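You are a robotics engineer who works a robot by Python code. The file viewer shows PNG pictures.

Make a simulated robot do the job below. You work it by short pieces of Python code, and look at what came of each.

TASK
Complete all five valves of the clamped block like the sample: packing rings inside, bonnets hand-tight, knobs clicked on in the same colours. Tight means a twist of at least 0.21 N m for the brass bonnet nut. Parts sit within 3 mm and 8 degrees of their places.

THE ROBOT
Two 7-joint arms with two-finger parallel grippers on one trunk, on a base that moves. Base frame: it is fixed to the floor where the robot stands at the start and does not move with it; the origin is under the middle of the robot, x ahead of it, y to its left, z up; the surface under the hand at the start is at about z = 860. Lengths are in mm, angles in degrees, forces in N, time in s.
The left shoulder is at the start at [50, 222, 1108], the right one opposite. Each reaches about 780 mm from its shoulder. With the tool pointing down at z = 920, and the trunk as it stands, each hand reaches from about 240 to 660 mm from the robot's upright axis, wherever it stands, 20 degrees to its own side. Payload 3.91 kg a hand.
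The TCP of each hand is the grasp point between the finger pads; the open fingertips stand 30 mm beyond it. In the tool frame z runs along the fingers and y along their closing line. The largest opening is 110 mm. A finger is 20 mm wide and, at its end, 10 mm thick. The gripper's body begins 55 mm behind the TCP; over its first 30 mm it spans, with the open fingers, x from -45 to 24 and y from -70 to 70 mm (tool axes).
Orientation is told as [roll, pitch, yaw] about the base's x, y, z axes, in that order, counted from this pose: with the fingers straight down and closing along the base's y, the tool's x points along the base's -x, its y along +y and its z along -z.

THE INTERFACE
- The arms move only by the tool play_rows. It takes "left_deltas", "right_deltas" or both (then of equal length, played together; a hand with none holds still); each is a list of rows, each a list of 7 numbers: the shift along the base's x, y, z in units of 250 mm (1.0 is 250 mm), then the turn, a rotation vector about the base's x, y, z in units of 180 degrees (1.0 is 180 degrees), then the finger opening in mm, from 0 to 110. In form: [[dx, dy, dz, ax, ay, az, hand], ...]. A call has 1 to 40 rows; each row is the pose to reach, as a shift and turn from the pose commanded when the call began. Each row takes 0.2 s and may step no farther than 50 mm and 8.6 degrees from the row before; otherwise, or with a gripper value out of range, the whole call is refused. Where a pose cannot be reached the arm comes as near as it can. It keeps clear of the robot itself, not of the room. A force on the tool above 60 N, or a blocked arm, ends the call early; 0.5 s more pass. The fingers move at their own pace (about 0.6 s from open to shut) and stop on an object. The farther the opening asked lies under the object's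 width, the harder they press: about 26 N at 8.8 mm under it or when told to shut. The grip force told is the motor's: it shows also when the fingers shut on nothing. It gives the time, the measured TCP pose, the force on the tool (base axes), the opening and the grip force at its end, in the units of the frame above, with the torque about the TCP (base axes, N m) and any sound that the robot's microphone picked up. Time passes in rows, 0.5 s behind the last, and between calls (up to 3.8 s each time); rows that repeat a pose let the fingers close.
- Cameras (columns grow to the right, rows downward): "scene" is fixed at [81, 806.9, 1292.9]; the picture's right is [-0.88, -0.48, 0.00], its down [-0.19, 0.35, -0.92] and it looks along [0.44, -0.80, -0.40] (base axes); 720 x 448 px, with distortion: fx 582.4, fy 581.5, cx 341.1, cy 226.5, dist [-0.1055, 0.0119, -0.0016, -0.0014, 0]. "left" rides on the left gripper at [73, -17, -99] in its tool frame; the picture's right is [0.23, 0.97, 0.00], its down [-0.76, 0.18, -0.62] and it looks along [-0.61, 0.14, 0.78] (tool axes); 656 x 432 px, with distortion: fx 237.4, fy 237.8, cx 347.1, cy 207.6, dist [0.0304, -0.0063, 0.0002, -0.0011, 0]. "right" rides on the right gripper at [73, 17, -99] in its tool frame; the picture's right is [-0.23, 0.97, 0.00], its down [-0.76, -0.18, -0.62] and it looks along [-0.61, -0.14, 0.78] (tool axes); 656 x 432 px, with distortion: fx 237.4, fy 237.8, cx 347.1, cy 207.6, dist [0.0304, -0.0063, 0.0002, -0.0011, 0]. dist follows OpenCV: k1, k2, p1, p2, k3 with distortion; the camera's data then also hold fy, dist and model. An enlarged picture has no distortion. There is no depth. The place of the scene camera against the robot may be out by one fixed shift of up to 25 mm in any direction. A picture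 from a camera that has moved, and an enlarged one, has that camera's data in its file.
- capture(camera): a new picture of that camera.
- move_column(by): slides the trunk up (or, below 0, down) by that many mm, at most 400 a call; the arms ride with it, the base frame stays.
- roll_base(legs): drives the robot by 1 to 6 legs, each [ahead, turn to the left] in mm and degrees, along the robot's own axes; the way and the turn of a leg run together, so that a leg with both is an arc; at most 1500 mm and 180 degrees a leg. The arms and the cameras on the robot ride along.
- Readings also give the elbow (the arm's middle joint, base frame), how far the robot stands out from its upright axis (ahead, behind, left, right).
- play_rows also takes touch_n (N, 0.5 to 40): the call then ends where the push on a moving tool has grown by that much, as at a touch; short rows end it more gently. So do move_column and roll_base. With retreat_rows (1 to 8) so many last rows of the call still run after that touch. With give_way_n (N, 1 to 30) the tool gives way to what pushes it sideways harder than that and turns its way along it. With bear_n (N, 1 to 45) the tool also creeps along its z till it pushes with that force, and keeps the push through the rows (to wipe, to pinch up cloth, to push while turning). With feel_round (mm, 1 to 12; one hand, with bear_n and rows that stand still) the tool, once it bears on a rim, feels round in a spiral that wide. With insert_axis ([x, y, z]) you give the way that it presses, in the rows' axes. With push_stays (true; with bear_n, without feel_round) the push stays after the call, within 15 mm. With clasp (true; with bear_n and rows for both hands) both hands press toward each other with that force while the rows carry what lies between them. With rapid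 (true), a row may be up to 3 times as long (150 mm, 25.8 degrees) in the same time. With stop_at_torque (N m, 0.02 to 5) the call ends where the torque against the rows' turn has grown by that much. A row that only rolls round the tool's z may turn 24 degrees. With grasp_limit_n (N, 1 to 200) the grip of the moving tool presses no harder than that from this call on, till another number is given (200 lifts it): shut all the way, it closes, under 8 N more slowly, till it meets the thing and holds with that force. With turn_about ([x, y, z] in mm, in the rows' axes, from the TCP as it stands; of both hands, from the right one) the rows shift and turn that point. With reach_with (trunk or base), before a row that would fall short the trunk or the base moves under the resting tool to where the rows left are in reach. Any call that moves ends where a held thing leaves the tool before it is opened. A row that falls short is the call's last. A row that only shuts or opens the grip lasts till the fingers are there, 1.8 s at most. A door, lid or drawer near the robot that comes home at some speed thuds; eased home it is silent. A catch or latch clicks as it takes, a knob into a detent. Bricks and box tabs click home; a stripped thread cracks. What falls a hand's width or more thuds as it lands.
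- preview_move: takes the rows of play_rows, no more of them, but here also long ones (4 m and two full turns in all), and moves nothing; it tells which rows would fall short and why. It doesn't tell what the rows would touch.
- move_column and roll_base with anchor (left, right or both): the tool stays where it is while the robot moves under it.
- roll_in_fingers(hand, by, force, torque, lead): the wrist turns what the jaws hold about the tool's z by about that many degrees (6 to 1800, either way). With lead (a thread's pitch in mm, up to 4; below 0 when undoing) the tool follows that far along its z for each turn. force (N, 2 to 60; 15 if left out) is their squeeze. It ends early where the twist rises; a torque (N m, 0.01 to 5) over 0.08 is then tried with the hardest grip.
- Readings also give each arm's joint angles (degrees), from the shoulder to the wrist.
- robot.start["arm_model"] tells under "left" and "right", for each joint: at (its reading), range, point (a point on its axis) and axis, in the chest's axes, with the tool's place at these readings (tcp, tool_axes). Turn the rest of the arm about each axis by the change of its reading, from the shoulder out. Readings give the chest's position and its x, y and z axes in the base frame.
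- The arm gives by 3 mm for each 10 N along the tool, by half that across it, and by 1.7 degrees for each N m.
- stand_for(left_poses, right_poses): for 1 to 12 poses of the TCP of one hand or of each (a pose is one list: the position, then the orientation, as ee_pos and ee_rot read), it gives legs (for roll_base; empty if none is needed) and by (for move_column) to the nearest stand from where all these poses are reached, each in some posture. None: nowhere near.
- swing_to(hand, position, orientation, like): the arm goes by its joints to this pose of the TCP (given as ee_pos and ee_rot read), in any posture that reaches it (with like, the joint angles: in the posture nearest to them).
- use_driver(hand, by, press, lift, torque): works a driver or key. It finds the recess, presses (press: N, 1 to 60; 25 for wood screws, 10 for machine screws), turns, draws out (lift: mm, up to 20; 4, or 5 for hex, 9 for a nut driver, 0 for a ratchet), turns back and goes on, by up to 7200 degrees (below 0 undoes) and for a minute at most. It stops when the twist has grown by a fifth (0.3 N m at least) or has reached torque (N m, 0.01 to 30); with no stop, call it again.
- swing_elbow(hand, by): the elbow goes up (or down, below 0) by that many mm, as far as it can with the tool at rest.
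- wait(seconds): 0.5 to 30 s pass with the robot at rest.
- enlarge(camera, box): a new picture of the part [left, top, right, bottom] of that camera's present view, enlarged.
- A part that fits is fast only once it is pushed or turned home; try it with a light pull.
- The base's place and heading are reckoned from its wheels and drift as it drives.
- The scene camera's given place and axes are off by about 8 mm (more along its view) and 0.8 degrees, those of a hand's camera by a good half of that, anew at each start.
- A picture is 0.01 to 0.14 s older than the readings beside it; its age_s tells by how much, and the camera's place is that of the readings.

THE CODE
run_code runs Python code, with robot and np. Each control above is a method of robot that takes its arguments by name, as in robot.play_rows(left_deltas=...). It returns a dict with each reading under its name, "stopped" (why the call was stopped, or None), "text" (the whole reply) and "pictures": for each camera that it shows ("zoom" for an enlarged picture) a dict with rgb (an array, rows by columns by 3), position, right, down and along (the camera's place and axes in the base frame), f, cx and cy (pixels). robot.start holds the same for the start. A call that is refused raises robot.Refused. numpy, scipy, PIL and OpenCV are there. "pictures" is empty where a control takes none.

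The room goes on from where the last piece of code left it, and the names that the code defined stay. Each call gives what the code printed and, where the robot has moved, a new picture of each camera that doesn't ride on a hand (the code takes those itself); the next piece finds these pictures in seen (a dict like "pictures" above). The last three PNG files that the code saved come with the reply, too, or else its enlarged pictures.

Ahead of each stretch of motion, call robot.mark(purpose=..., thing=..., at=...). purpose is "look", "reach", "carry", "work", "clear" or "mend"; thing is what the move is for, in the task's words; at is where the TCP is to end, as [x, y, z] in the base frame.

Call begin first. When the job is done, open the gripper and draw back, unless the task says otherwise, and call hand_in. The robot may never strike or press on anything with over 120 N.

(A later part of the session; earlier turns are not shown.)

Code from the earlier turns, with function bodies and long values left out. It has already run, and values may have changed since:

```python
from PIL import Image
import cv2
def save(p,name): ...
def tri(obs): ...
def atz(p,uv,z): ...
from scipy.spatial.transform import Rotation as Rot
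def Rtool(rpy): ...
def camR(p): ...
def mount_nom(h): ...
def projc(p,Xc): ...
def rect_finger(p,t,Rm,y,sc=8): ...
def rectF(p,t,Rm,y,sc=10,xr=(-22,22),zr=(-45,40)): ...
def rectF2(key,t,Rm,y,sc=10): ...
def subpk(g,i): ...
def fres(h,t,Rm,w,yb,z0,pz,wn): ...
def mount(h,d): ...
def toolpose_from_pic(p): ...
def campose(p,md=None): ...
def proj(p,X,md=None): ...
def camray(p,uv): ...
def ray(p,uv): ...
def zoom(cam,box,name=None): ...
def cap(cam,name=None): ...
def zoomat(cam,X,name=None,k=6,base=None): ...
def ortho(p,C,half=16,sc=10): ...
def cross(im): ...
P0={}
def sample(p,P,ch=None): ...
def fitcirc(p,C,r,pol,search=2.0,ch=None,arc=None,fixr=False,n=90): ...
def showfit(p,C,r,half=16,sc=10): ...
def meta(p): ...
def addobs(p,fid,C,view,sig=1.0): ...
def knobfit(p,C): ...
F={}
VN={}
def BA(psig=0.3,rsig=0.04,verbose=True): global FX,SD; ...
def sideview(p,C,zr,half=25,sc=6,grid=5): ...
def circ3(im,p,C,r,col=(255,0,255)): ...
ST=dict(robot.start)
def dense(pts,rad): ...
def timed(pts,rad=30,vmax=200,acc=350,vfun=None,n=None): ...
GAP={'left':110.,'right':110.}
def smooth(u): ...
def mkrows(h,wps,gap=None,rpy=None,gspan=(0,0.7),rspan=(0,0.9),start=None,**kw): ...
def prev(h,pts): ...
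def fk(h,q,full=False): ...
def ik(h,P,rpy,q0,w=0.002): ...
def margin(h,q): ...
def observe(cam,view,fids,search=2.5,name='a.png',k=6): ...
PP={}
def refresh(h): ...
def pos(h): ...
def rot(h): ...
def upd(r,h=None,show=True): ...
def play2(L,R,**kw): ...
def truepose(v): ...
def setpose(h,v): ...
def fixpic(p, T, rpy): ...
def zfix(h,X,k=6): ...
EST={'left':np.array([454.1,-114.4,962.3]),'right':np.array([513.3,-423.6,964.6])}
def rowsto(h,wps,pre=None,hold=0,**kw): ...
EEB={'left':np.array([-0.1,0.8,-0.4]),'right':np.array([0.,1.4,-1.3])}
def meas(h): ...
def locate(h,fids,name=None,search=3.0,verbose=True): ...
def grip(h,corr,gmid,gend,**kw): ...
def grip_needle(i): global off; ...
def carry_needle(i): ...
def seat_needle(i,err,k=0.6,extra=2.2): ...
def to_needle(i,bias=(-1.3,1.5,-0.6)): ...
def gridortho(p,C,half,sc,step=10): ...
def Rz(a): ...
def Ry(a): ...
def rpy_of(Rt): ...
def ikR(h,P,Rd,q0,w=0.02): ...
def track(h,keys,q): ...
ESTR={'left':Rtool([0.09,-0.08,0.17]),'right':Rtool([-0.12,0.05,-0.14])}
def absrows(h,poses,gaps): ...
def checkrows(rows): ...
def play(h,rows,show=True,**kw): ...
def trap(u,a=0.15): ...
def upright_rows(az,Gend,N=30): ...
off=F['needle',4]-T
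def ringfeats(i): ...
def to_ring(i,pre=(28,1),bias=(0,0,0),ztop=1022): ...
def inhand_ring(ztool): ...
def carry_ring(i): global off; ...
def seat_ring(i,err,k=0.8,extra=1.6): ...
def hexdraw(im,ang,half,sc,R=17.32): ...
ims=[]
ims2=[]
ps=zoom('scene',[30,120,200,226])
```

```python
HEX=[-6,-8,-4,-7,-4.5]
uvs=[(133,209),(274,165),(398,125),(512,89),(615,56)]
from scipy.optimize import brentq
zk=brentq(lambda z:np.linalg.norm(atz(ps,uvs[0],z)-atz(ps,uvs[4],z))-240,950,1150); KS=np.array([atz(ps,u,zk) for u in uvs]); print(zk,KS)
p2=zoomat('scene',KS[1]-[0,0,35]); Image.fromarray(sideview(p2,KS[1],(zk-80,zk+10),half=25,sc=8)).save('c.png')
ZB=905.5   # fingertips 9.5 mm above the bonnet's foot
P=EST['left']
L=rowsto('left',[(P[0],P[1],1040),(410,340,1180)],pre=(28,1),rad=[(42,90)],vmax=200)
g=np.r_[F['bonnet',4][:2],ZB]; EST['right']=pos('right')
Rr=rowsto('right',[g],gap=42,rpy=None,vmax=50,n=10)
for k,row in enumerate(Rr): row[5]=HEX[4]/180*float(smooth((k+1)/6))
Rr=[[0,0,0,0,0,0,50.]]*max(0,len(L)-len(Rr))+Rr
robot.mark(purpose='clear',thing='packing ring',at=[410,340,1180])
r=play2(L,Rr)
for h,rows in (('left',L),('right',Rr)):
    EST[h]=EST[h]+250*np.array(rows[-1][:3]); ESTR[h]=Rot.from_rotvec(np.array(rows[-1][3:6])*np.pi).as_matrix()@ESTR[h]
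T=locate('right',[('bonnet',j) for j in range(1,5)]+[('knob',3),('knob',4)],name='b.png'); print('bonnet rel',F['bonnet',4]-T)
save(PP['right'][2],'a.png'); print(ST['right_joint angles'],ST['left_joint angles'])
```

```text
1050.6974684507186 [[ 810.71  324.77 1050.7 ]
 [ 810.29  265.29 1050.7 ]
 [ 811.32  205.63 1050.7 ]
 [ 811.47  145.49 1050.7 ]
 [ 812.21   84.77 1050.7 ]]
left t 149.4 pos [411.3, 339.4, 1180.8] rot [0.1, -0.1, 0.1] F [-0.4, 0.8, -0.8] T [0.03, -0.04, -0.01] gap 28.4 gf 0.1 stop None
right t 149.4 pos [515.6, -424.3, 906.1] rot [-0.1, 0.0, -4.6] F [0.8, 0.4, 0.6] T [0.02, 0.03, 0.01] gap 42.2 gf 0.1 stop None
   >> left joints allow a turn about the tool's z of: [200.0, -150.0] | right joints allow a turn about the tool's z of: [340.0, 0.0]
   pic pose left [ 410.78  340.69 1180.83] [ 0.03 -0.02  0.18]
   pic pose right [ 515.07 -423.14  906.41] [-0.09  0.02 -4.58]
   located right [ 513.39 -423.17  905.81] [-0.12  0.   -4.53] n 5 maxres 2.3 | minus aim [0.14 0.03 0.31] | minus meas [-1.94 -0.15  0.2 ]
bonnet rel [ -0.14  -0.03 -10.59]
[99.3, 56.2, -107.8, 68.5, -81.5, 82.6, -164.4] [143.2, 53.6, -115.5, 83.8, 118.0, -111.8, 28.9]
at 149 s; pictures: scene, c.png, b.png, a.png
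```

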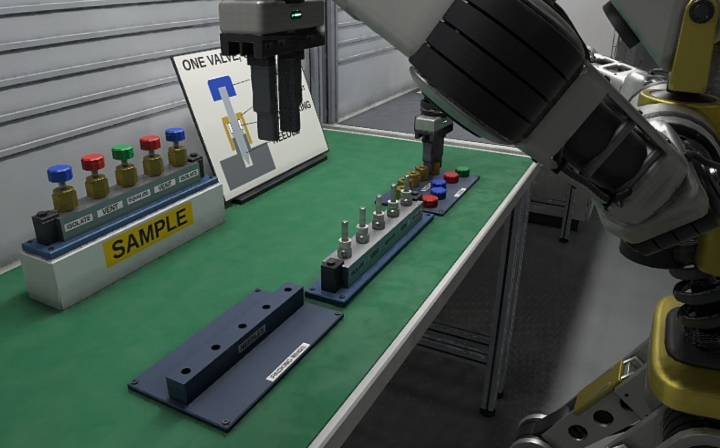

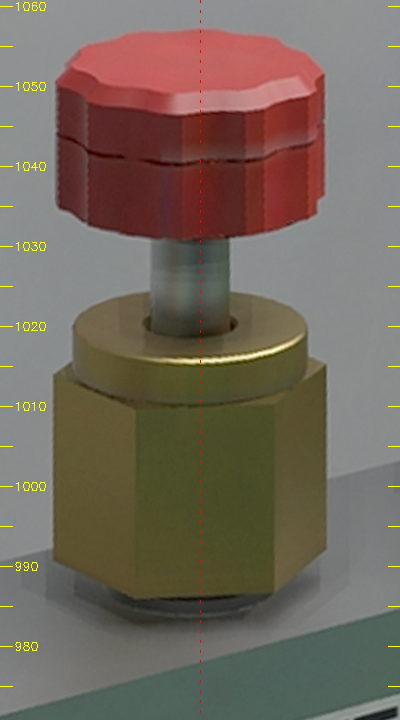

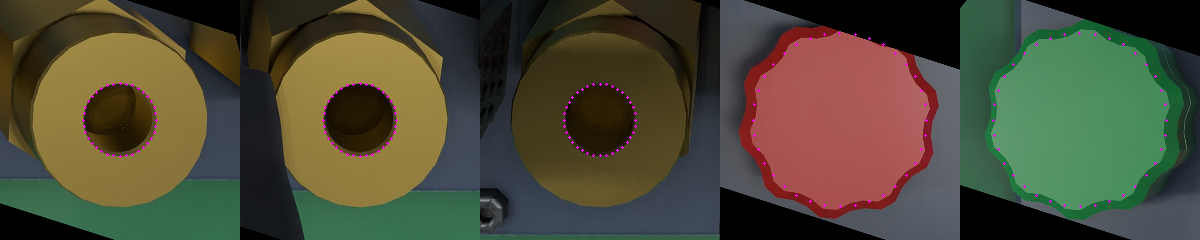

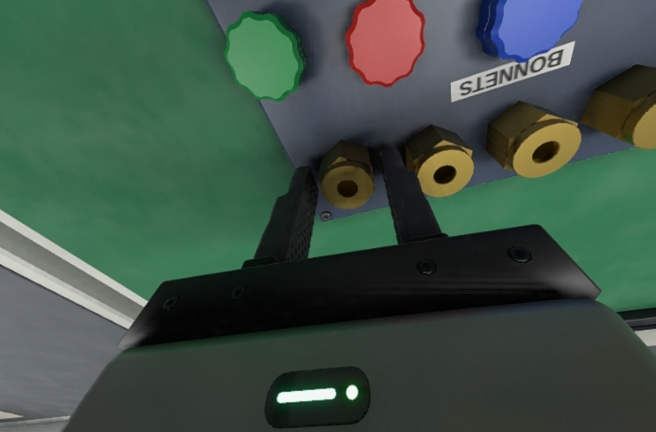

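```python
ims=[]
for j in range(5):
    p=zoomat('scene',F['boss',j]+[0,0,25]); ims.append(sideview(p,F['boss',j],(900,972),half=16,sc=8))
Image.fromarray(np.hstack(ims)).save('c.png')
def trayfeats(bon,kn): return [('bonnet',j) for j in bon]+[('knob',j) for j in kn]
def carry_bonnet(bi,vi,stems):
    global off
    d=F['bonnet',bi]-pos('right')
    robot.mark(purpose='reach',thing='bonnet',at=[F['bonnet',bi][0],F['bonnet',bi][1],ZB])
    grip('right',[d[0]*0.6,d[1]*0.6,0],34,22.0)
    T=locate('right',trayfeats(range(bi),range(5))); off=F['bonnet',bi]-T; print('bonnet rel',off); off[1]=0
    assert 27<ST['right_finger_gap']<31
    P=EST['right']; tgt=np.r_[F['stem',vi][:2]-off[:2],964.3+6+29-off[2]]
    robot.mark(purpose='carry',thing='bonnet',at=[tgt[0],tgt[1],960])
    r=play('right',rowsto('right',[(P[0],P[1],1026),(tgt[0],tgt[1],1026),tgt],rad=[(75,45),(40,14)],vmax=170,acc=300))
    assert r['stopped'] is None
    T=locate('right',[('stem',j) for j in stems]+trayfeats(range(bi),range(5))+[('hole',0),('hole',1)])
    C=T+Rtool(PP['right'][1])@np.array([0,0,-off[2]]); p=zfix('right',C,k=5); C2,r2,e2=fitcirc(p,C,6.0,+1,search=2.5)
    print('bonnet seen',C2-T,round(r2,2),round(e2,3)); err=C2[:2]-F['stem',vi][:2]; print('bonnet minus stem',err,'by grasp',T[:2]+off[:2]-F['stem',vi][:2])
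    pl=zfix('right',F['stem',vi]+[0,0,10],k=3); ps=zoomat('scene',F['stem',vi]+[0,0,10])
    Image.fromarray(np.hstack([sideview(ps,F['stem',vi],(950,1005),half=25,sc=8),sideview(pl,F['stem',vi],(950,1005),half=25,sc=8),showfit(p,C2,r2,half=22,sc=10)])).save('b.png')
    return err
err=carry_bonnet(4,0,[1,2,3,4])
print(ST['right_joint angles']); save(PP['right'][2],'a.png')
```

```text
right t 150.6 pos [515.4, -424.6, 906.2] rot [-0.1, 0.1, -4.6] F [-0.1, -0.1, 0.3] T [0.0, 0.0, -0.05] gap 29.7 gf 20.7 stop None
   >> right joints allow a turn about the tool's z of: [340.0, 0.0]
   pic pose right [ 514.93 -423.43  906.58] [-0.1   0.04 -4.58]
   located right [ 513.19 -423.51  905.49] [-0.11  0.07 -4.53] n 4 maxres 0.4 | minus aim [ 0.01 -0.31 -0.01] | minus meas [-1.98 -0.2  -0.25]
bonnet rel [  0.07   0.32 -10.27]
right t 154.3 pos [455.2, -114.1, 1009.4] rot [-0.1, 0.1, -4.6] F [0.8, 0.0, -0.9] T [0.0, -0.03, 0.04] gap 29.7 gf 21.5 stop None
   >> right joints allow a turn about the tool's z of: [300.0, -60.0]
   pic pose right [ 454.33 -114.93 1007.41] [-0.04  0.16 -4.58]
   skip ('stem', 2) 3.7 0.084
   skip ('knob', 0) 14.34 0
   skip ('knob', 1) 14.34 0
   skip ('knob', 2) 14.33 0
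   skip ('knob', 3) 14.31 0
   located right [ 454.51 -114.35 1008.56] [-0.1   0.07 -4.55] n 6 maxres 2.4 | minus aim [ 1.66 -0.07 -1.01] | minus meas [-0.25 -0.54  0.81]
bonnet seen [  0.33  -0.17 -10.27] 6.06 0.015
bonnet minus stem [ 1.93 -0.25] by grasp [ 1.66 -0.07]
[110.3, 30.9, -100.2, 93.9, -72.7, 89.5, -114.1]
at 154 s; pictures: scene, c.png, b.png, a.png
```

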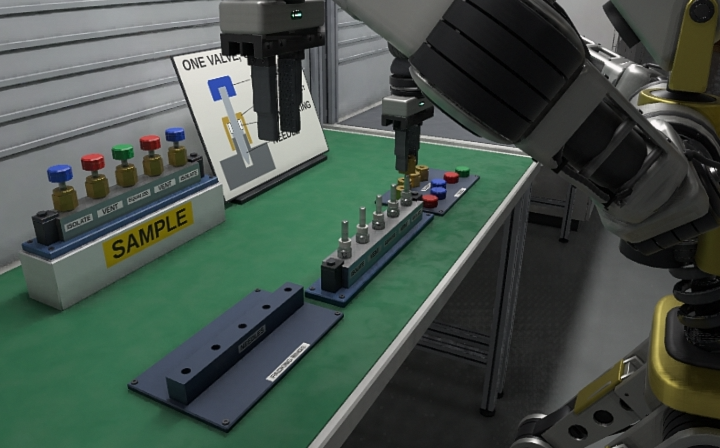

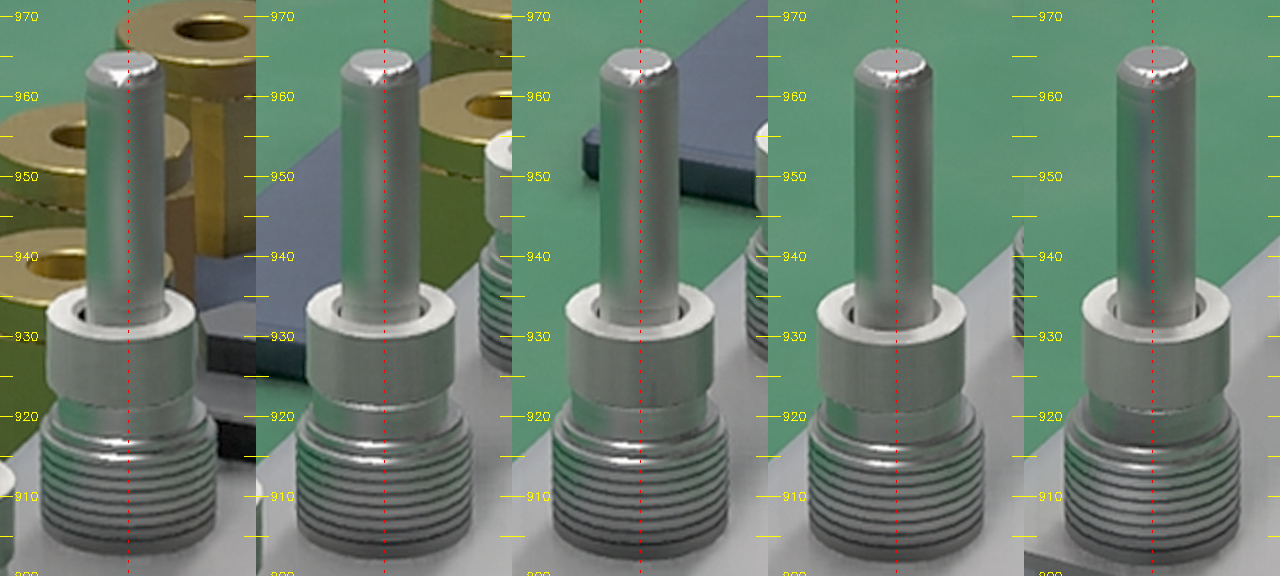

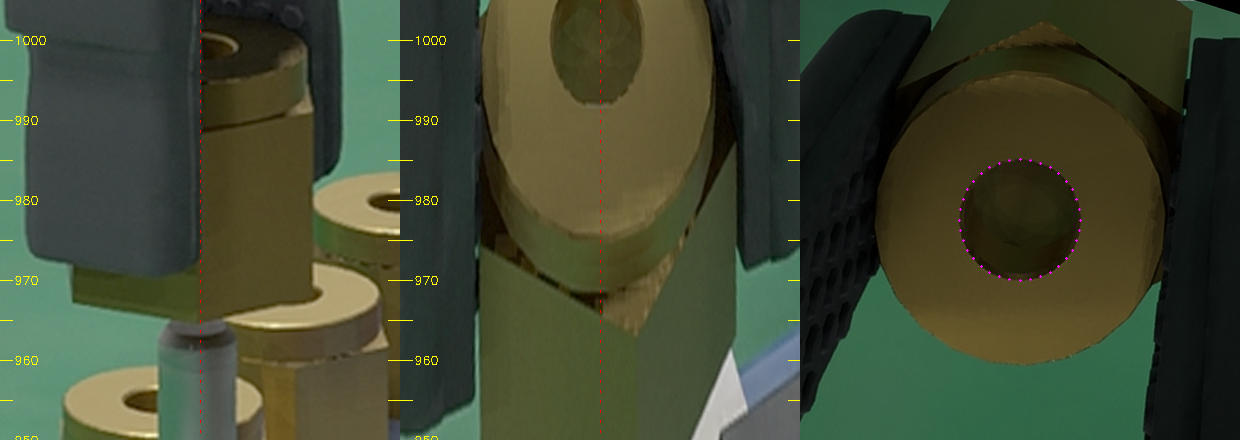

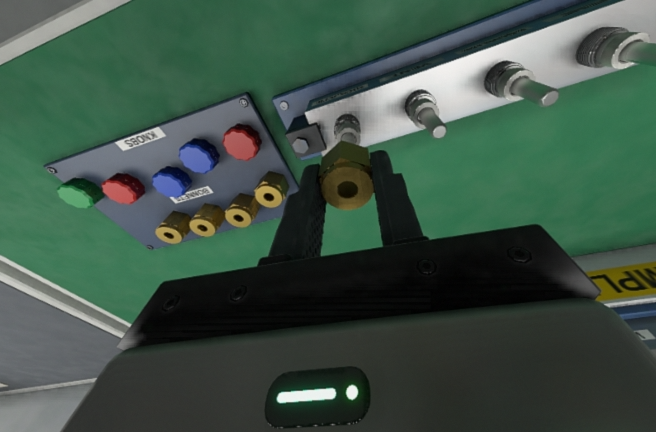

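```python
def lower_bonnet(vi,err,depth=917.0):
    T=pos('right'); dz=(T[2]+off[2]-29)-depth
    P=EST['right']; tgt=P+np.r_[-np.array(err),-dz]
    robot.mark(purpose='carry',thing='bonnet',at=tgt.tolist())
    r=play('right',rowsto('right',[(tgt[0],tgt[1],P[2]-8),tgt],rad=4,vmax=25,acc=60,vfun=lambda X,s,L:8 if L-s<6 else 99),touch_n=4)
    look_bonnet(vi)
def look_bonnet(vi,name='b.png'):
    T=locate('right',[('stem',j) for j in range(5) if j!=vi]+trayfeats(range(BLEFT),[]))
    print('bonnet foot by hand',T[2]+off[2]-29,'TCP minus axis',T[:2]-F['boss',vi][:2])
    ps=zoomat('scene',F['boss',vi]+[0,0,15]); pl=zfix('right',F['boss',vi]+[0,0,25],k=3)
    Image.fromarray(np.hstack([sideview(ps,F['boss',vi],(900,970),half=28,sc=8),sideview(pl,F['boss',vi],(900,970),half=28,sc=8)])).save(name)
BLEFT=4
lower_bonnet(0,(1.15,0.1))
```

```text
right t 157.6 pos [453.6, -115.4, 958.2] rot [-0.1, 0.1, -4.6] F [0.5, 0.0, -0.6] T [0.01, 0.02, 0.01] gap 29.7 gf 21.0 stop None
   >> right joints allow a turn about the tool's z of: [300.0, -60.0]
   pic pose right [ 453.98 -114.96  958.15] [-0.07  0.06 -4.64]
   skip ('stem', 2) 3.7 0.085
   skip ('bonnet', 0) 5.66 0.025
   skip ('bonnet', 1) 5.61 0.037
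   skip ('bonnet', 2) 5.59 0.055
   located right [ 452.43 -115.    956.8 ] [-0.16  0.05 -4.53] n 2 maxres 0.8 | minus aim [ 0.73 -0.62 -0.48] | minus meas [-1.36 -0.52 -0.73]
bonnet foot by hand 917.527033850013 TCP minus axis [-0.49 -0.72]
at 158 s; pictures: scene, b.png
```

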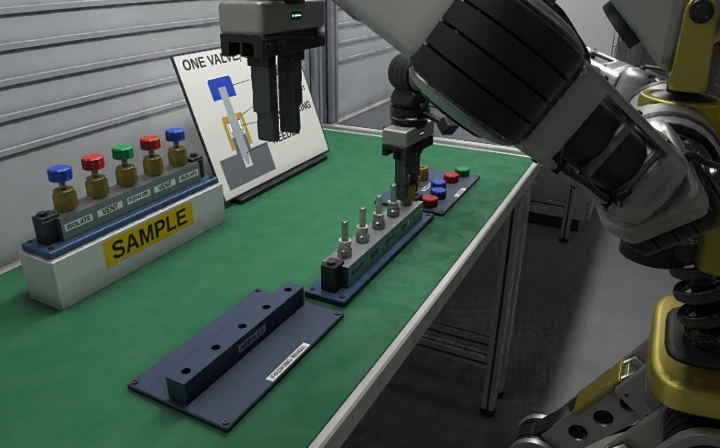

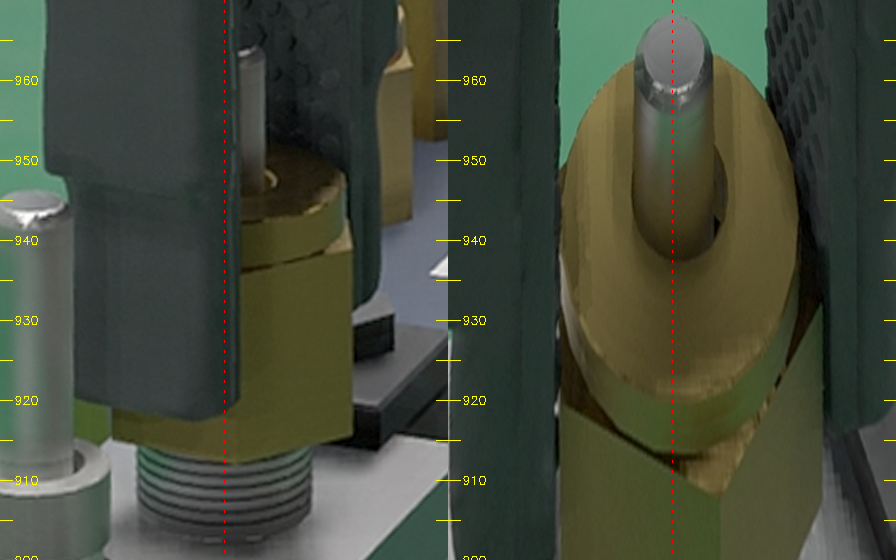

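```python
P=EST['right']; tgt=P+[0.65,0.65,-7.5]
robot.mark(purpose='carry',thing='bonnet',at=tgt.tolist())
play('right',rowsto('right',[(tgt[0],tgt[1],P[2]-1),tgt],rad=0.5,vmax=7,acc=40),touch_n=4)
look_bonnet(0)
```

```text
right t 159.5 pos [453.6, -114.8, 955.0] rot [-0.1, 0.1, -4.6] F [1.0, -0.9, 0.0] T [0.01, 0.01, 0.0] gap 29.7 gf 20.8 stop stopped in row 7 (right hand): the force on the tool changed by as much as was asked; the commanded pose now lies on the row's line, as far along as the tool got
   >> right joints allow a turn about the tool's z of: [300.0, -60.0] | stopped in row 7 (right hand): the force on the tool changed by as much as was asked; the commanded pose now lies on the row's line, as far along as the tool got
   pic pose right [ 453.09 -114.13  953.8 ] [-0.13  0.19 -4.54]
   (aim reset)
   skip ('bonnet', 0) 5.63 0.026
   skip ('bonnet', 1) 5.58 0.039
   skip ('bonnet', 2) 5.54 0.061
   located right [ 452.61 -114.02  953.23] [-0.16  0.12 -4.52] n 2 maxres 0.6 | minus aim [-0.73 -0.26 -0.52] | minus meas [-0.73 -0.26 -0.52]
bonnet foot by hand 913.9658649122592 TCP minus axis [-0.3   0.25]
at 160 s; pictures: scene, b.png
```

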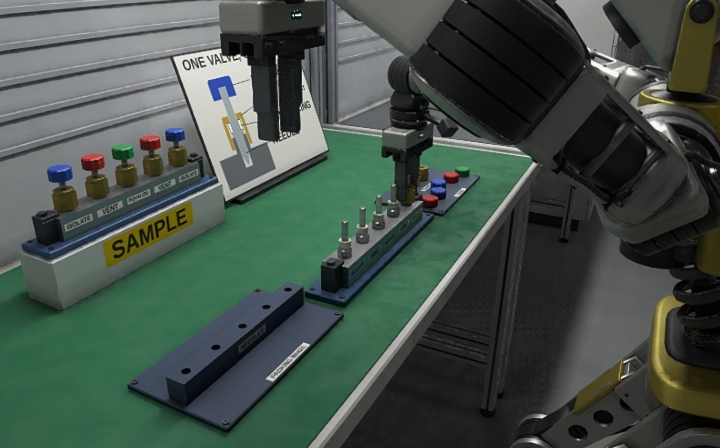

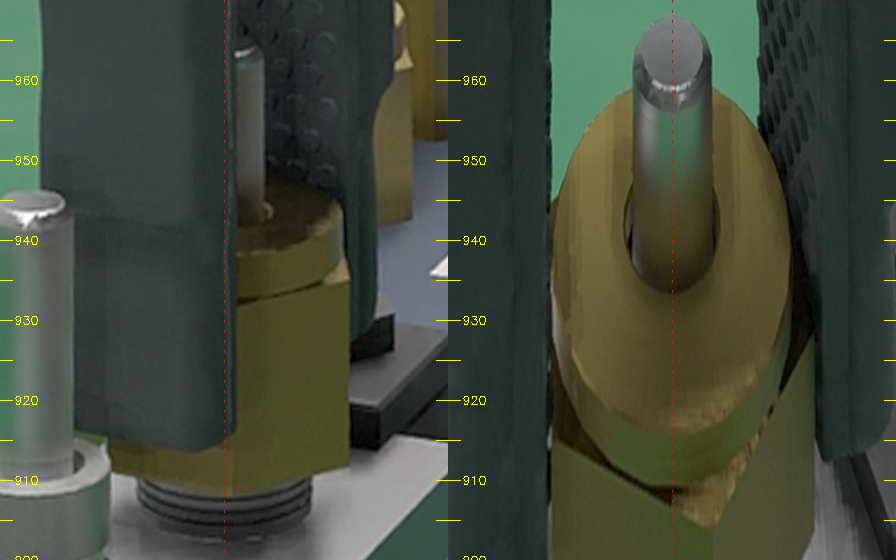

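```python
robot.mark(purpose='work',thing='bonnet',at=[453,-114.3,950])
r=robot.roll_in_fingers(hand='right',by=1080,force=15,torque=0.30,lead=1.5)
upd(r,'right'); print(r['text'])
ps=zoomat('scene',F['boss',0]+[0,0,15]); Image.fromarray(sideview(ps,F['boss',0],(900,970),half=35,sc=8)).save('b.png'); save(PP['right'][2],'a.png')
```

```text
right t 218.2 pos [452.5, -113.9, 951.4] rot [0.4, -1.0, 174.7] F [0.1, -0.3, -0.3] T [0.02, 0.02, 0.03] gap 45.5 gf 0.1 stop None
   >> left_mean force: [-0.08, -0.18, 0.36] | right_mean force: [-0.13, -0.23, 0.22] | fingers rolled: 1080.0 | strokes: 7
   pic pose right [ 453.77 -114.62  950.43] [  0.36  -0.96 174.71]
time_s: 218.2
left_ee_pos: [411.2, 339.3, 1180.7]
left_ee_rot: [0.1, -0.1, 0.2]
left_wrist_force: [1.0, 0.1, 0.0]
left_mean force: [-0.08, -0.18, 0.36]
left_torque: [-0.02, 0.0, -0.02]
left_finger_gap: 28.4
left_gripper_force: 0.1
left_joint angles: [143.1, 53.6, -115.5, 83.9, 118.0, -111.8, 29.0]
left_elbow: [171.5, 450.4, 1255.3]
right_ee_pos: [452.5, -113.9, 951.4]
right_ee_rot: [0.4, -1.0, 174.7]
right_wrist_force: [0.1, -0.3, -0.3]
right_mean force: [-0.13, -0.23, 0.22]
right_torque: [0.02, 0.02, 0.03]
right_finger_gap: 45.5
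right_gripper_force: 0.1
right_joint angles: [88.3, 31.7, -81.5, 95.9, -89.9, 98.4, 69.5]
right_elbow: [314.9, -360.2, 1100.8]
trunk travel left (down, up): [-349.0, 133.0]
robot x, y, heading: [3.5, 3.3, -0.0]
stands out: [554.0, 293.0, 519.0, 426.0]
chest position: [0.5, 0.3, 1107.0]
chest axes: [[1.0, 0.0, 0.0], [0.0, 1.0, 0.0], [0.0, 0.0, 1.0]]
fingers rolled: 1080.0
strokes: 7
at 218 s; pictures: scene, b.png, a.png
```

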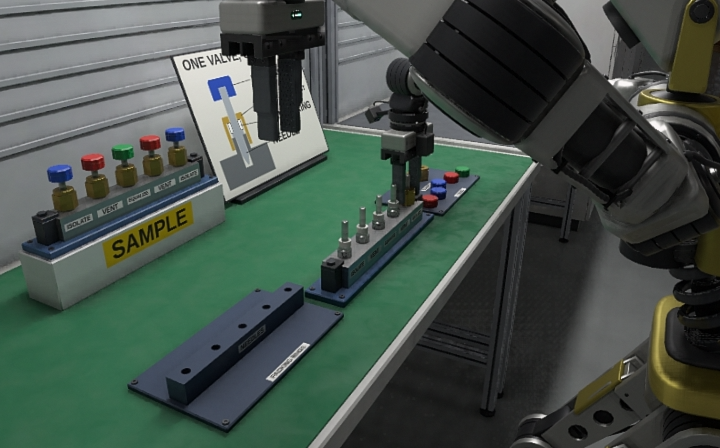

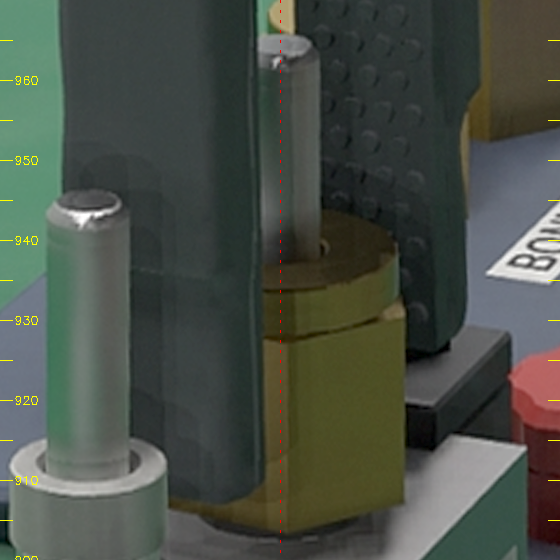

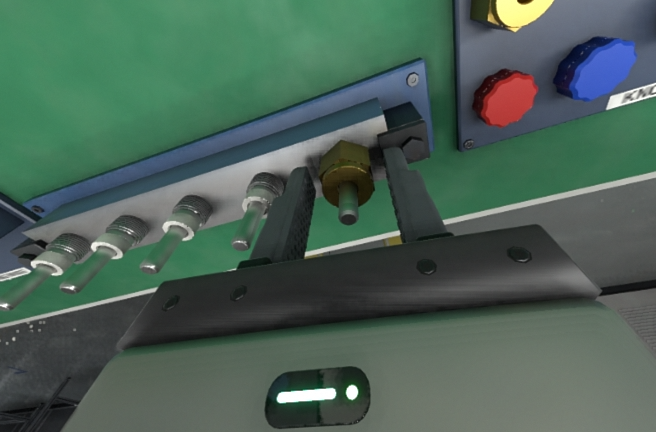

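```python
def ringdraw(p,C,specs,box=None):
    im=(255*(np.array(p['rgb'])/255.)**0.7).astype(np.uint8).copy()
    for z,r,col in specs: circ3(im,p,[C[0],C[1],z],r,col)
    return im
p2=zoomat('scene',KS[2]-[0,0,35]); p3=zoomat('scene',F['boss',0]+[0,0,15]); p4=zoomat('scene',F['boss',2]+[0,0,15])
Image.fromarray(np.hstack([sideview(p2,KS[2],(975,1035),half=20,sc=12),sideview(p3,F['boss',0],(895,955),half=20,sc=12),sideview(p4,F['boss',2],(895,955),half=20,sc=12)])).save('a.png')
pd=zoom('scene',[205,100,265,160],'b.png')
```

```text
at 218 s; pictures: a.png, b.png
```

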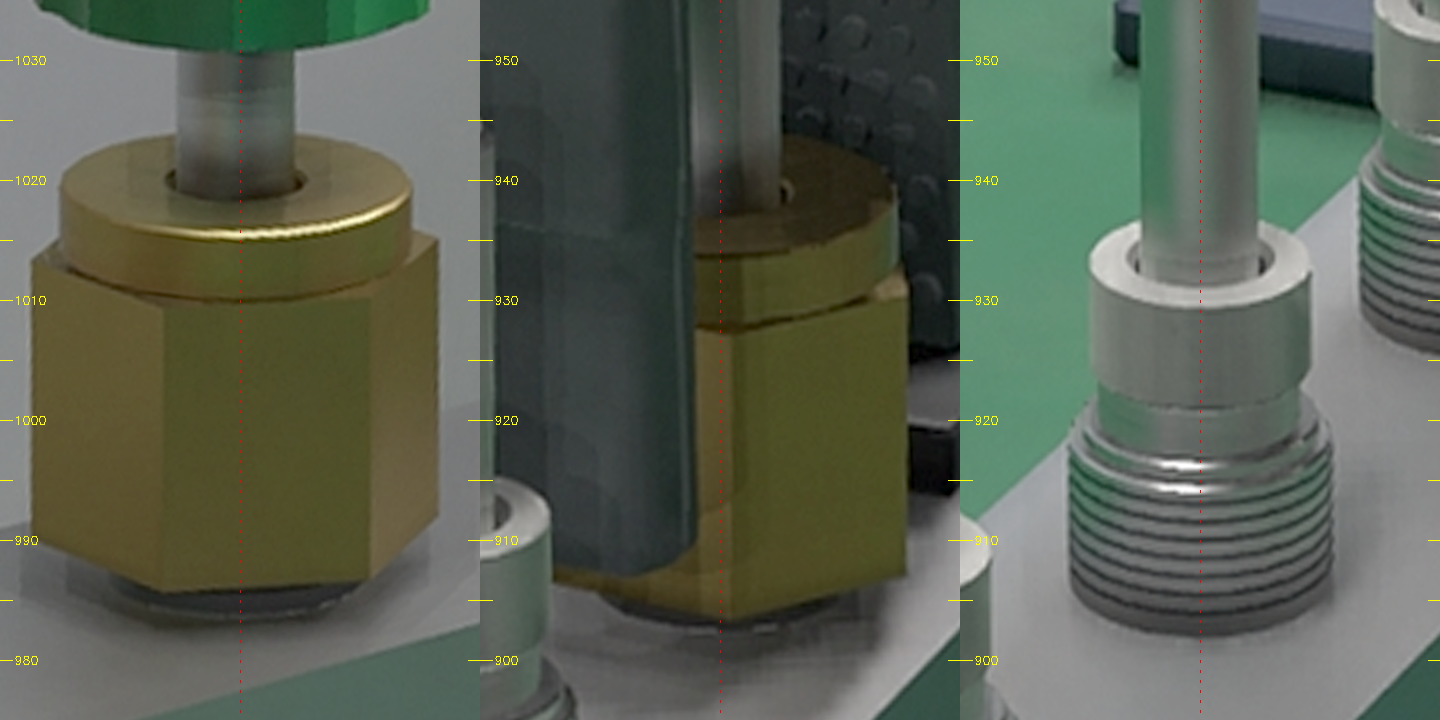

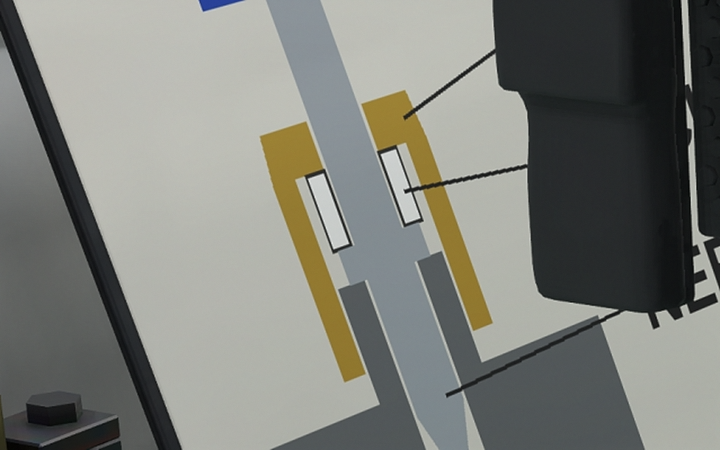

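```python
robot.mark(purpose='work',thing='bonnet',at=[453,-114.3,949])
r=robot.roll_in_fingers(hand='right',by=540,force=15,torque=0.30,lead=1.5)
upd(r,'right'); print(r['text'][-400:]); print(ST['right_joint angles'])
ps=zoomat('scene',F['boss',0]+[0,0,15]); Image.fromarray(sideview(ps,F['boss',0],(895,955),half=30,sc=12)).save('b.png'); save(PP['right'][2],'a.png')
```

```text
right t 229.0 pos [452.5, -114.0, 951.4] rot [0.2, -0.8, 162.8] F [-1.0, 0.7, 0.3] T [-0.01, 0.04, 0.01] gap 45.4 gf 0.0 stop the twist at the wrist rose to the torque asked for
   >> left_mean force: [0.0, 0.18, 0.04] | right_mean force: [-0.04, 0.11, -0.17] | fingers rolled: 2.0 | strokes: 2 | stopped: the twist at the wrist rose to the torque asked for
   pic pose right [ 453.46 -114.27  950.07] [  0.06  -0.84 162.82]
s: [88.1, 32.0, -81.2, 96.2, -90.1, 98.2, 81.3]
right_elbow: [313.2, -365.1, 1100.7]
trunk travel left (down, up): [-349.0, 133.0]
robot x, y, heading: [3.5, 3.3, -0.0]
stands out: [547.0, 293.0, 519.0, 427.0]
chest position: [0.5, 0.3, 1107.0]
chest axes: [[1.0, 0.0, 0.0], [0.0, 1.0, 0.0], [0.0, 0.0, 1.0]]
fingers rolled: 2.0
strokes: 2
stopped: the twist at the wrist rose to the torque asked for
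[88.1, 32.0, -81.2, 96.2, -90.1, 98.2, 81.3]
at 229 s; pictures: scene, b.png, a.png
```

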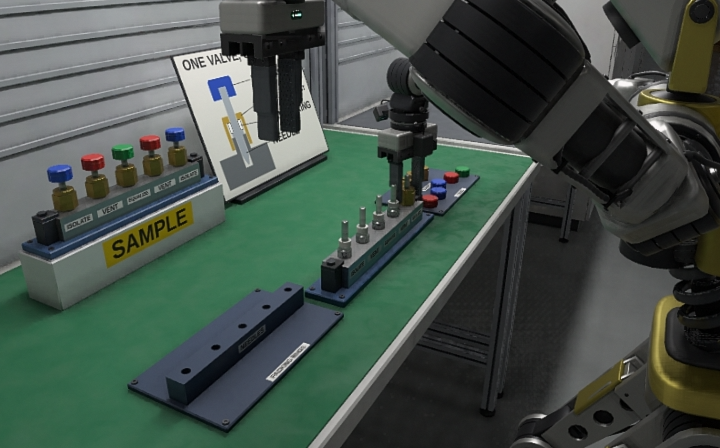

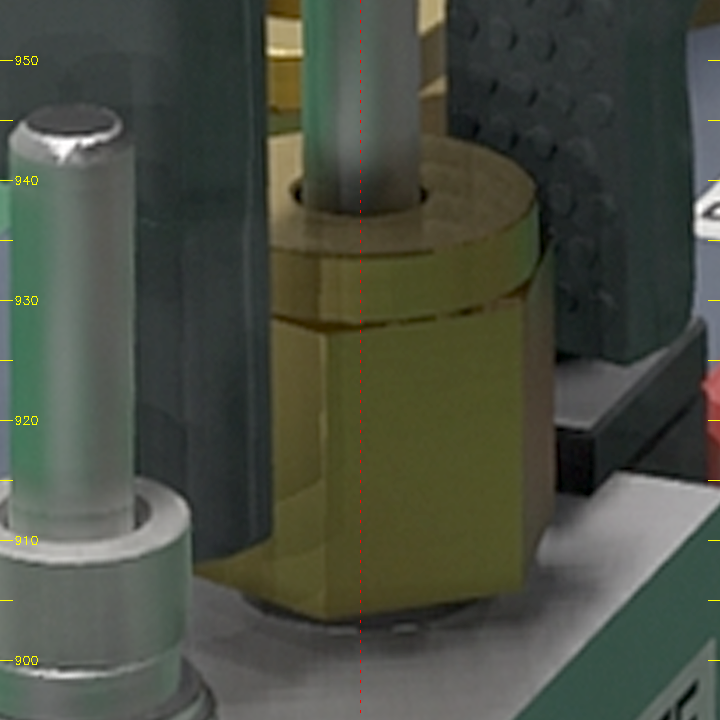

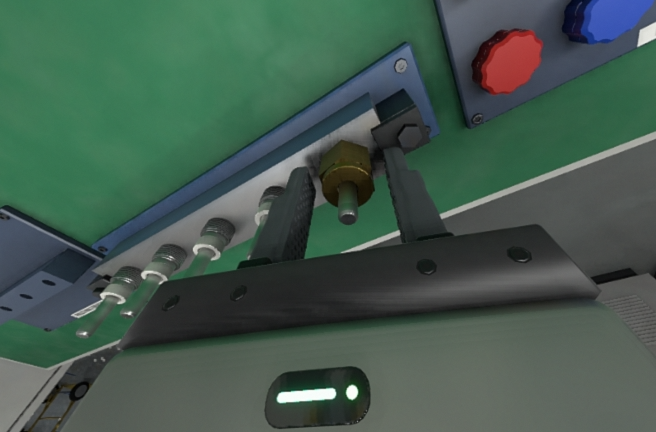

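```python
EEB['right']=np.array([-1.0,0.8,-1.0])
def resync(h,feats):
    T=locate(h,feats); EST[h]=T.copy(); ESTR[h]=Rtool(PP[h][1]); GAP[h]=float(ST[h+'_finger_gap']); return T
def fly(h,wps,Rend,gap,rspan=(0.05,0.85),gspan=(0.3,0.7),pre=None,**kw):
    rv=Rot.from_matrix(Rend@ESTR[h].T).as_rotvec(); ang=np.degrees(np.linalg.norm(rv))
    n=int(np.ceil(ang/8.3/0.88/(rspan[1]-rspan[0])))
    P=timed([EST[h]]+list(wps),n=max(n,1),**kw); N=len(P); u=np.arange(1,N+1)/N
    w=trap((u-rspan[0])/(rspan[1]-rspan[0]),0.12); g0=GAP[h] if pre is None else pre[0]
    g=g0+(gap-g0)*smooth((u-gspan[0])/(gspan[1]-gspan[0]))
    rows=absrows(h,[(p,Rot.from_rotvec(rv*wi).as_matrix()@ESTR[h]) for p,wi in zip(P,w)],g)
    if pre: rows=[[0,0,0,0,0,0,float(pre[0])]]*pre[1]+rows
    return rows
T=resync('right',[('stem',j) for j in range(5)]+[('knob',0),('knob',1)]); print('TCP minus axis',T[:2]-F['boss',0][:2])
def to_bonnet(bi):
    P=EST['right']; g=np.r_[F['bonnet',bi][:2],ZB]
    rows=fly('right',[(P[0],P[1],1022),(g[0],g[1],1015),g],Rtool([0,0,HEX[bi]-60]),42,rad=[(24,35),(55,60)],vfun=lambda X,s,L:55 if L-s<22 else 999)
    print(checkrows(rows))
    robot.mark(purpose='reach',thing='bonnet',at=g.tolist())
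    play('right',rows)
    T=locate('right',trayfeats(range(bi+1),range(5)),name='b.png'); print('bonnet rel',F['bonnet',bi]-T); print(ST['right_joint angles'])
to_bonnet(3)
save(PP['right'][2],'a.png')
```

```text
skip ('stem', 2) 3.7 0.137
   skip ('stem', 3) 3.7 0.113
   skip ('stem', 4) 3.7 0.14
   located right [ 453.03 -114.45  950.3 ] [  0.14  -0.77 163.02] n 3 maxres 9.3 | minus aim [-0.31 -0.69 -3.45] | minus meas [ 0.55 -0.72  0.07]
TCP minus axis [ 0.12 -0.18]
(23, np.float64(28.7), np.float64(8.0))
right t 233.9 pos [520.8, -370.2, 907.4] rot [0.1, 0.0, -67.2] F [0.0, 0.4, 0.4] T [0.02, 0.01, -0.02] gap 42.3 gf 0.0 stop None
   >> right joints allow a turn about the tool's z of: [260.0, -70.0]
   pic pose right [ 520.93 -370.42  905.61] [  0.14  -0.12 -67.35]
   skip ('knob', 4) 14.69 0
   located right [ 519.68 -369.57  905.14] [  0.11  -0.08 -67.21] n 4 maxres 1.4 | minus aim [-0.84  1.23 -0.36] | minus meas [-0.68  0.34 -0.87]
bonnet rel [ 0.84 -1.23 -9.91]
[85.2, 53.5, -84.7, 73.6, -93.2, 90.5, -92.9]
at 234 s; pictures: scene, b.png, a.png
```

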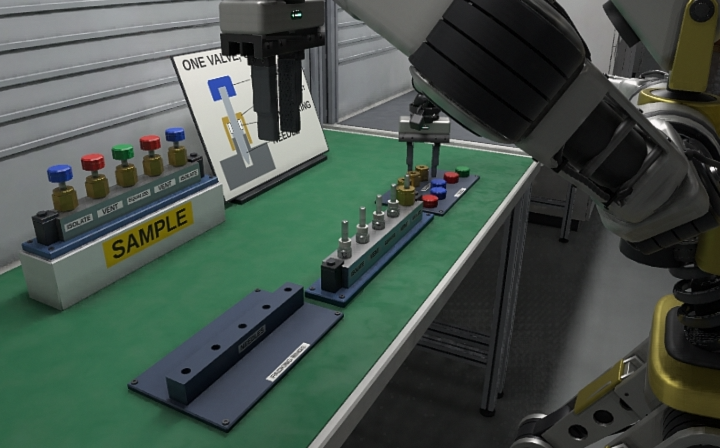

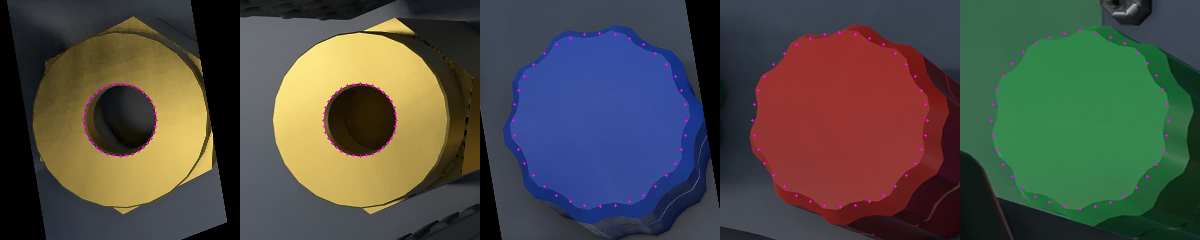

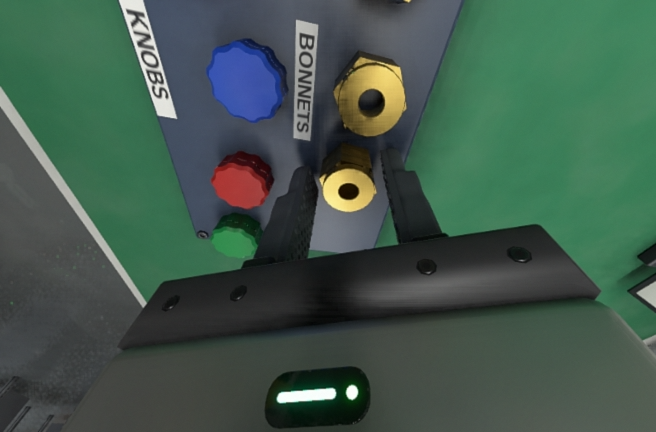

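```python
_fitcirc=fitcirc
def fitcirc(p,C,r,pol,search=2.0,ch=None,arc=None,fixr=False,n=90):
    if arc==(-130,100):
        o,_=campose(p); az=np.degrees(np.arctan2(C[1]-o[1],C[0]-o[0])); arc=(az-100,az+100)
    return _fitcirc(p,C,r,pol,search,ch,arc,fixr,n)
def carry_bonnet(bi,vi):
    global off,BLEFT
    d=F['bonnet',bi]-pos('right')
    robot.mark(purpose='reach',thing='bonnet',at=[F['bonnet',bi][0],F['bonnet',bi][1],ZB])
    grip('right',[d[0]*0.9,d[1]*0.9,0],36,22.0)
    T=locate('right',trayfeats(range(bi),range(5))); ot=Rtool(PP['right'][1]).T@(F['bonnet',bi]-T); print('bonnet in tool',ot); ot[1]=0
    assert 27<ST['right_finger_gap']<31
    BLEFT=bi; Rend=Rtool([0,0,-5]); off=Rend@ot
    P=EST['right']; tgt=np.r_[F['stem',vi][:2]-off[:2]+BIASB,964.3+6+29-off[2]]
    robot.mark(purpose='carry',thing='bonnet',at=[tgt[0],tgt[1],955])
    r=play('right',fly('right',[(P[0],P[1],1026),(tgt[0],tgt[1],1026),tgt],Rend,22,rspan=(0.2,0.85),rad=[(75,45),(40,14)],vmax=170,acc=300))
    assert r['stopped'] is None
    T=locate('right',[('stem',j) for j in range(5) if j!=vi]+trayfeats(range(bi),range(2))+[('hole',0),('hole',1)])
    C=T+Rtool(PP['right'][1])@np.array([0,0,-off[2]]); p=zfix('right',C,k=5); C2,r2,e2=fitcirc(p,C,6.0,+1,search=2.5)
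    print('bonnet seen',C2-T,round(r2,2),round(e2,3)); err=C2[:2]-F['stem',vi][:2]; print('bonnet minus stem',err,'by grasp',T[:2]+off[:2]-F['stem',vi][:2])
    pl=zfix('right',F['stem',vi]+[0,0,10],k=3); ps=zoomat('scene',F['stem',vi]+[0,0,10])
    Image.fromarray(np.hstack([sideview(ps,F['stem',vi],(930,1005),half=25,sc=8),sideview(pl,F['stem',vi],(930,1005),half=25,sc=8),showfit(p,C2,r2,half=30,sc=10)])).save('b.png')
    return err
BIASB=np.array([0.,0.])
err=carry_bonnet(3,1)
```

```text
right t 234.8 pos [522.5, -372.3, 907.1] rot [0.1, 0.0, -67.3] F [0.5, -1.2, -0.1] T [0.0, 0.02, -0.03] gap 29.7 gf 20.6 stop None
   >> right joints allow a turn about the tool's z of: [260.0, -70.0]
   pic pose right [ 521.98 -372.31  905.63] [  0.09  -0.12 -67.17]
   skip ('knob', 4) 14.74 0
   located right [ 520.41 -371.37  905.  ] [  0.08  -0.08 -67.2 ] n 3 maxres 1.2 | minus aim [-0.88  0.54 -0.5 ] | minus meas [-1.33  0.53 -0.86]
bonnet in tool [0.49 0.32 9.78]
right t 238.7 pos [454.3, -56.3, 1009.6] rot [0.2, -0.1, -5.1] F [-0.5, 0.0, -1.4] T [0.02, -0.03, -0.02] gap 29.7 gf 21.2 stop None
   >> right joints allow a turn about the tool's z of: [280.0, -60.0]
   pic pose right [ 453.5   -54.02 1009.62] [ 0.25 -0.08 -5.03]
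   skip ('stem', 3) 3.7 0.089
   located right [ 453.76  -54.   1009.15] [ 0.2  -0.08 -5.06] n 7 maxres 1.1 | minus aim [0.3  0.4  0.07] | minus meas [0.36 0.76 0.04]
bonnet seen [ 0.44 -0.01 -9.78] 6.03 0.013
bonnet minus stem [1.24 0.35] by grasp [0.3 0.4]
at 239 s; pictures: scene, b.png
```

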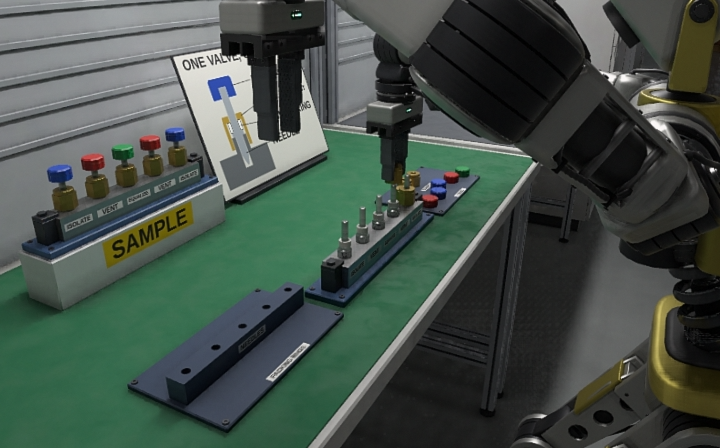

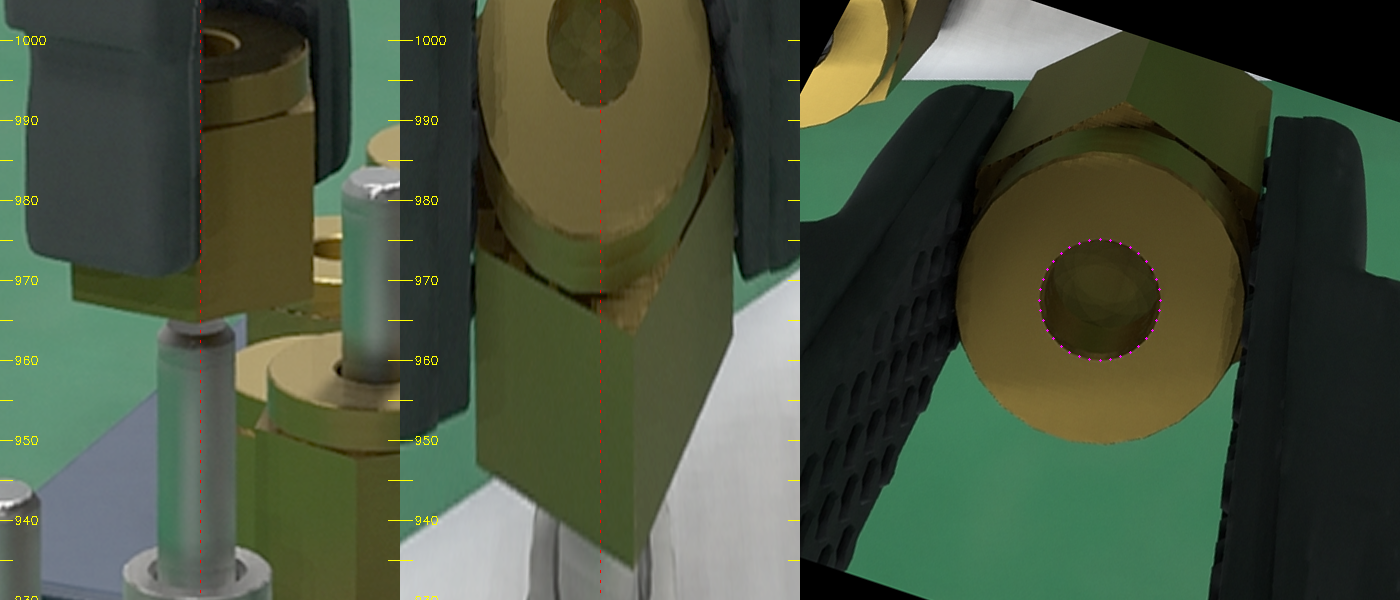

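```python
lower_bonnet(1,(0.3,-0.15),depth=911.0)
```

```text
right t 242.3 pos [453.1, -54.7, 954.6] rot [0.1, 0.0, -5.1] F [0.0, 0.5, -0.5] T [-0.05, 0.06, 0.01] gap 29.7 gf 20.8 stop stopped in row 16 (right hand): the force on the tool changed by as much as was asked; the commanded pose now lies on the row's line, as far along as the tool got
   >> right joints allow a turn about the tool's z of: [280.0, -60.0] | stopped in row 16 (right hand): the force on the tool changed by as much as was asked; the commanded pose now lies on the row's line, as far along as the tool got
   pic pose right [452.87 -54.9  953.42] [ 0.06 -0.03 -5.08]
   (aim reset)
   skip ('bonnet', 0) 5.59 0.047
   located right [452.7  -54.26 953.26] [ 0.07 -0.01 -5.07] n 4 maxres 0.4 | minus aim [ 0.22  0.14 -0.25] | minus meas [ 0.22  0.14 -0.25]
bonnet foot by hand 914.478890017966 TCP minus axis [-0.27  0.1 ]
at 242 s; pictures: scene, b.png
```

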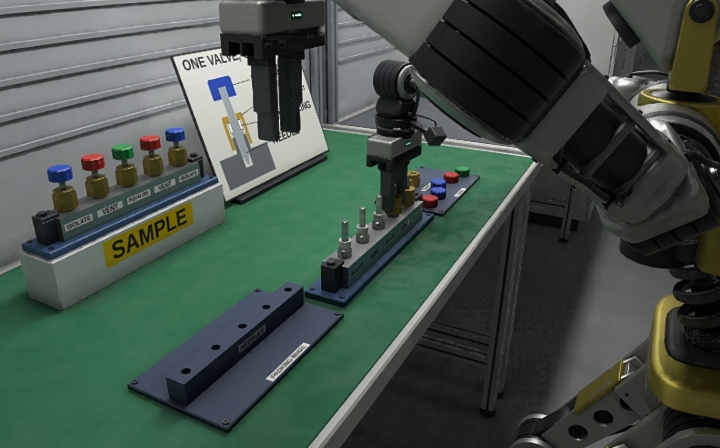

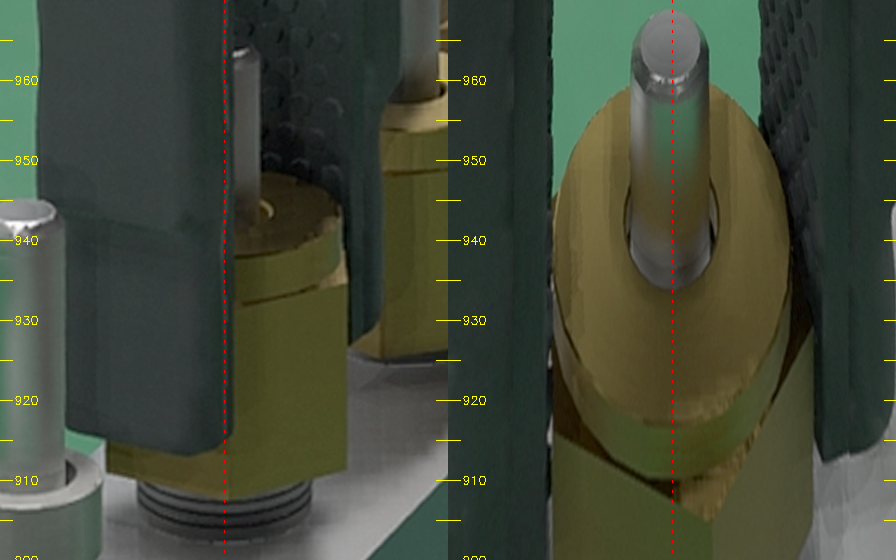

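```python
def screw(vi,by=1440):
    robot.mark(purpose='work',thing='bonnet',at=[F['boss',vi][0],F['boss',vi][1],949])
    r=robot.roll_in_fingers(hand='right',by=by,force=15,torque=0.30,lead=1.5)
    upd(r,'right'); print(ST['right_joint angles'])
    ps=zoomat('scene',F['boss',vi]+[0,0,15]); Image.fromarray(sideview(ps,F['boss',vi],(895,955),half=30,sc=12)).save('b.png'); save(PP['right'][2],'a.png')
    return r
r=screw(1)
```

```text
right t 308.1 pos [452.6, -54.7, 950.6] rot [0.1, 0.6, -143.0] F [-0.3, 0.5, 0.6] T [-0.03, 0.0, 0.03] gap 45.7 gf 0.0 stop the twist at the wrist rose to the torque asked for
   >> left_mean force: [-0.23, 0.02, -0.08] | right_mean force: [0.0, 0.06, 0.12] | fingers rolled: 1085.0 | strokes: 8 | stopped: the twist at the wrist rose to the torque asked for
   pic pose right [452.72 -54.72 949.32] [  -0.02    0.54 -142.95]
[86.9, 22.1, -80.0, 92.0, -92.9, 98.4, 32.4]
at 308 s; pictures: scene, b.png, a.png
```

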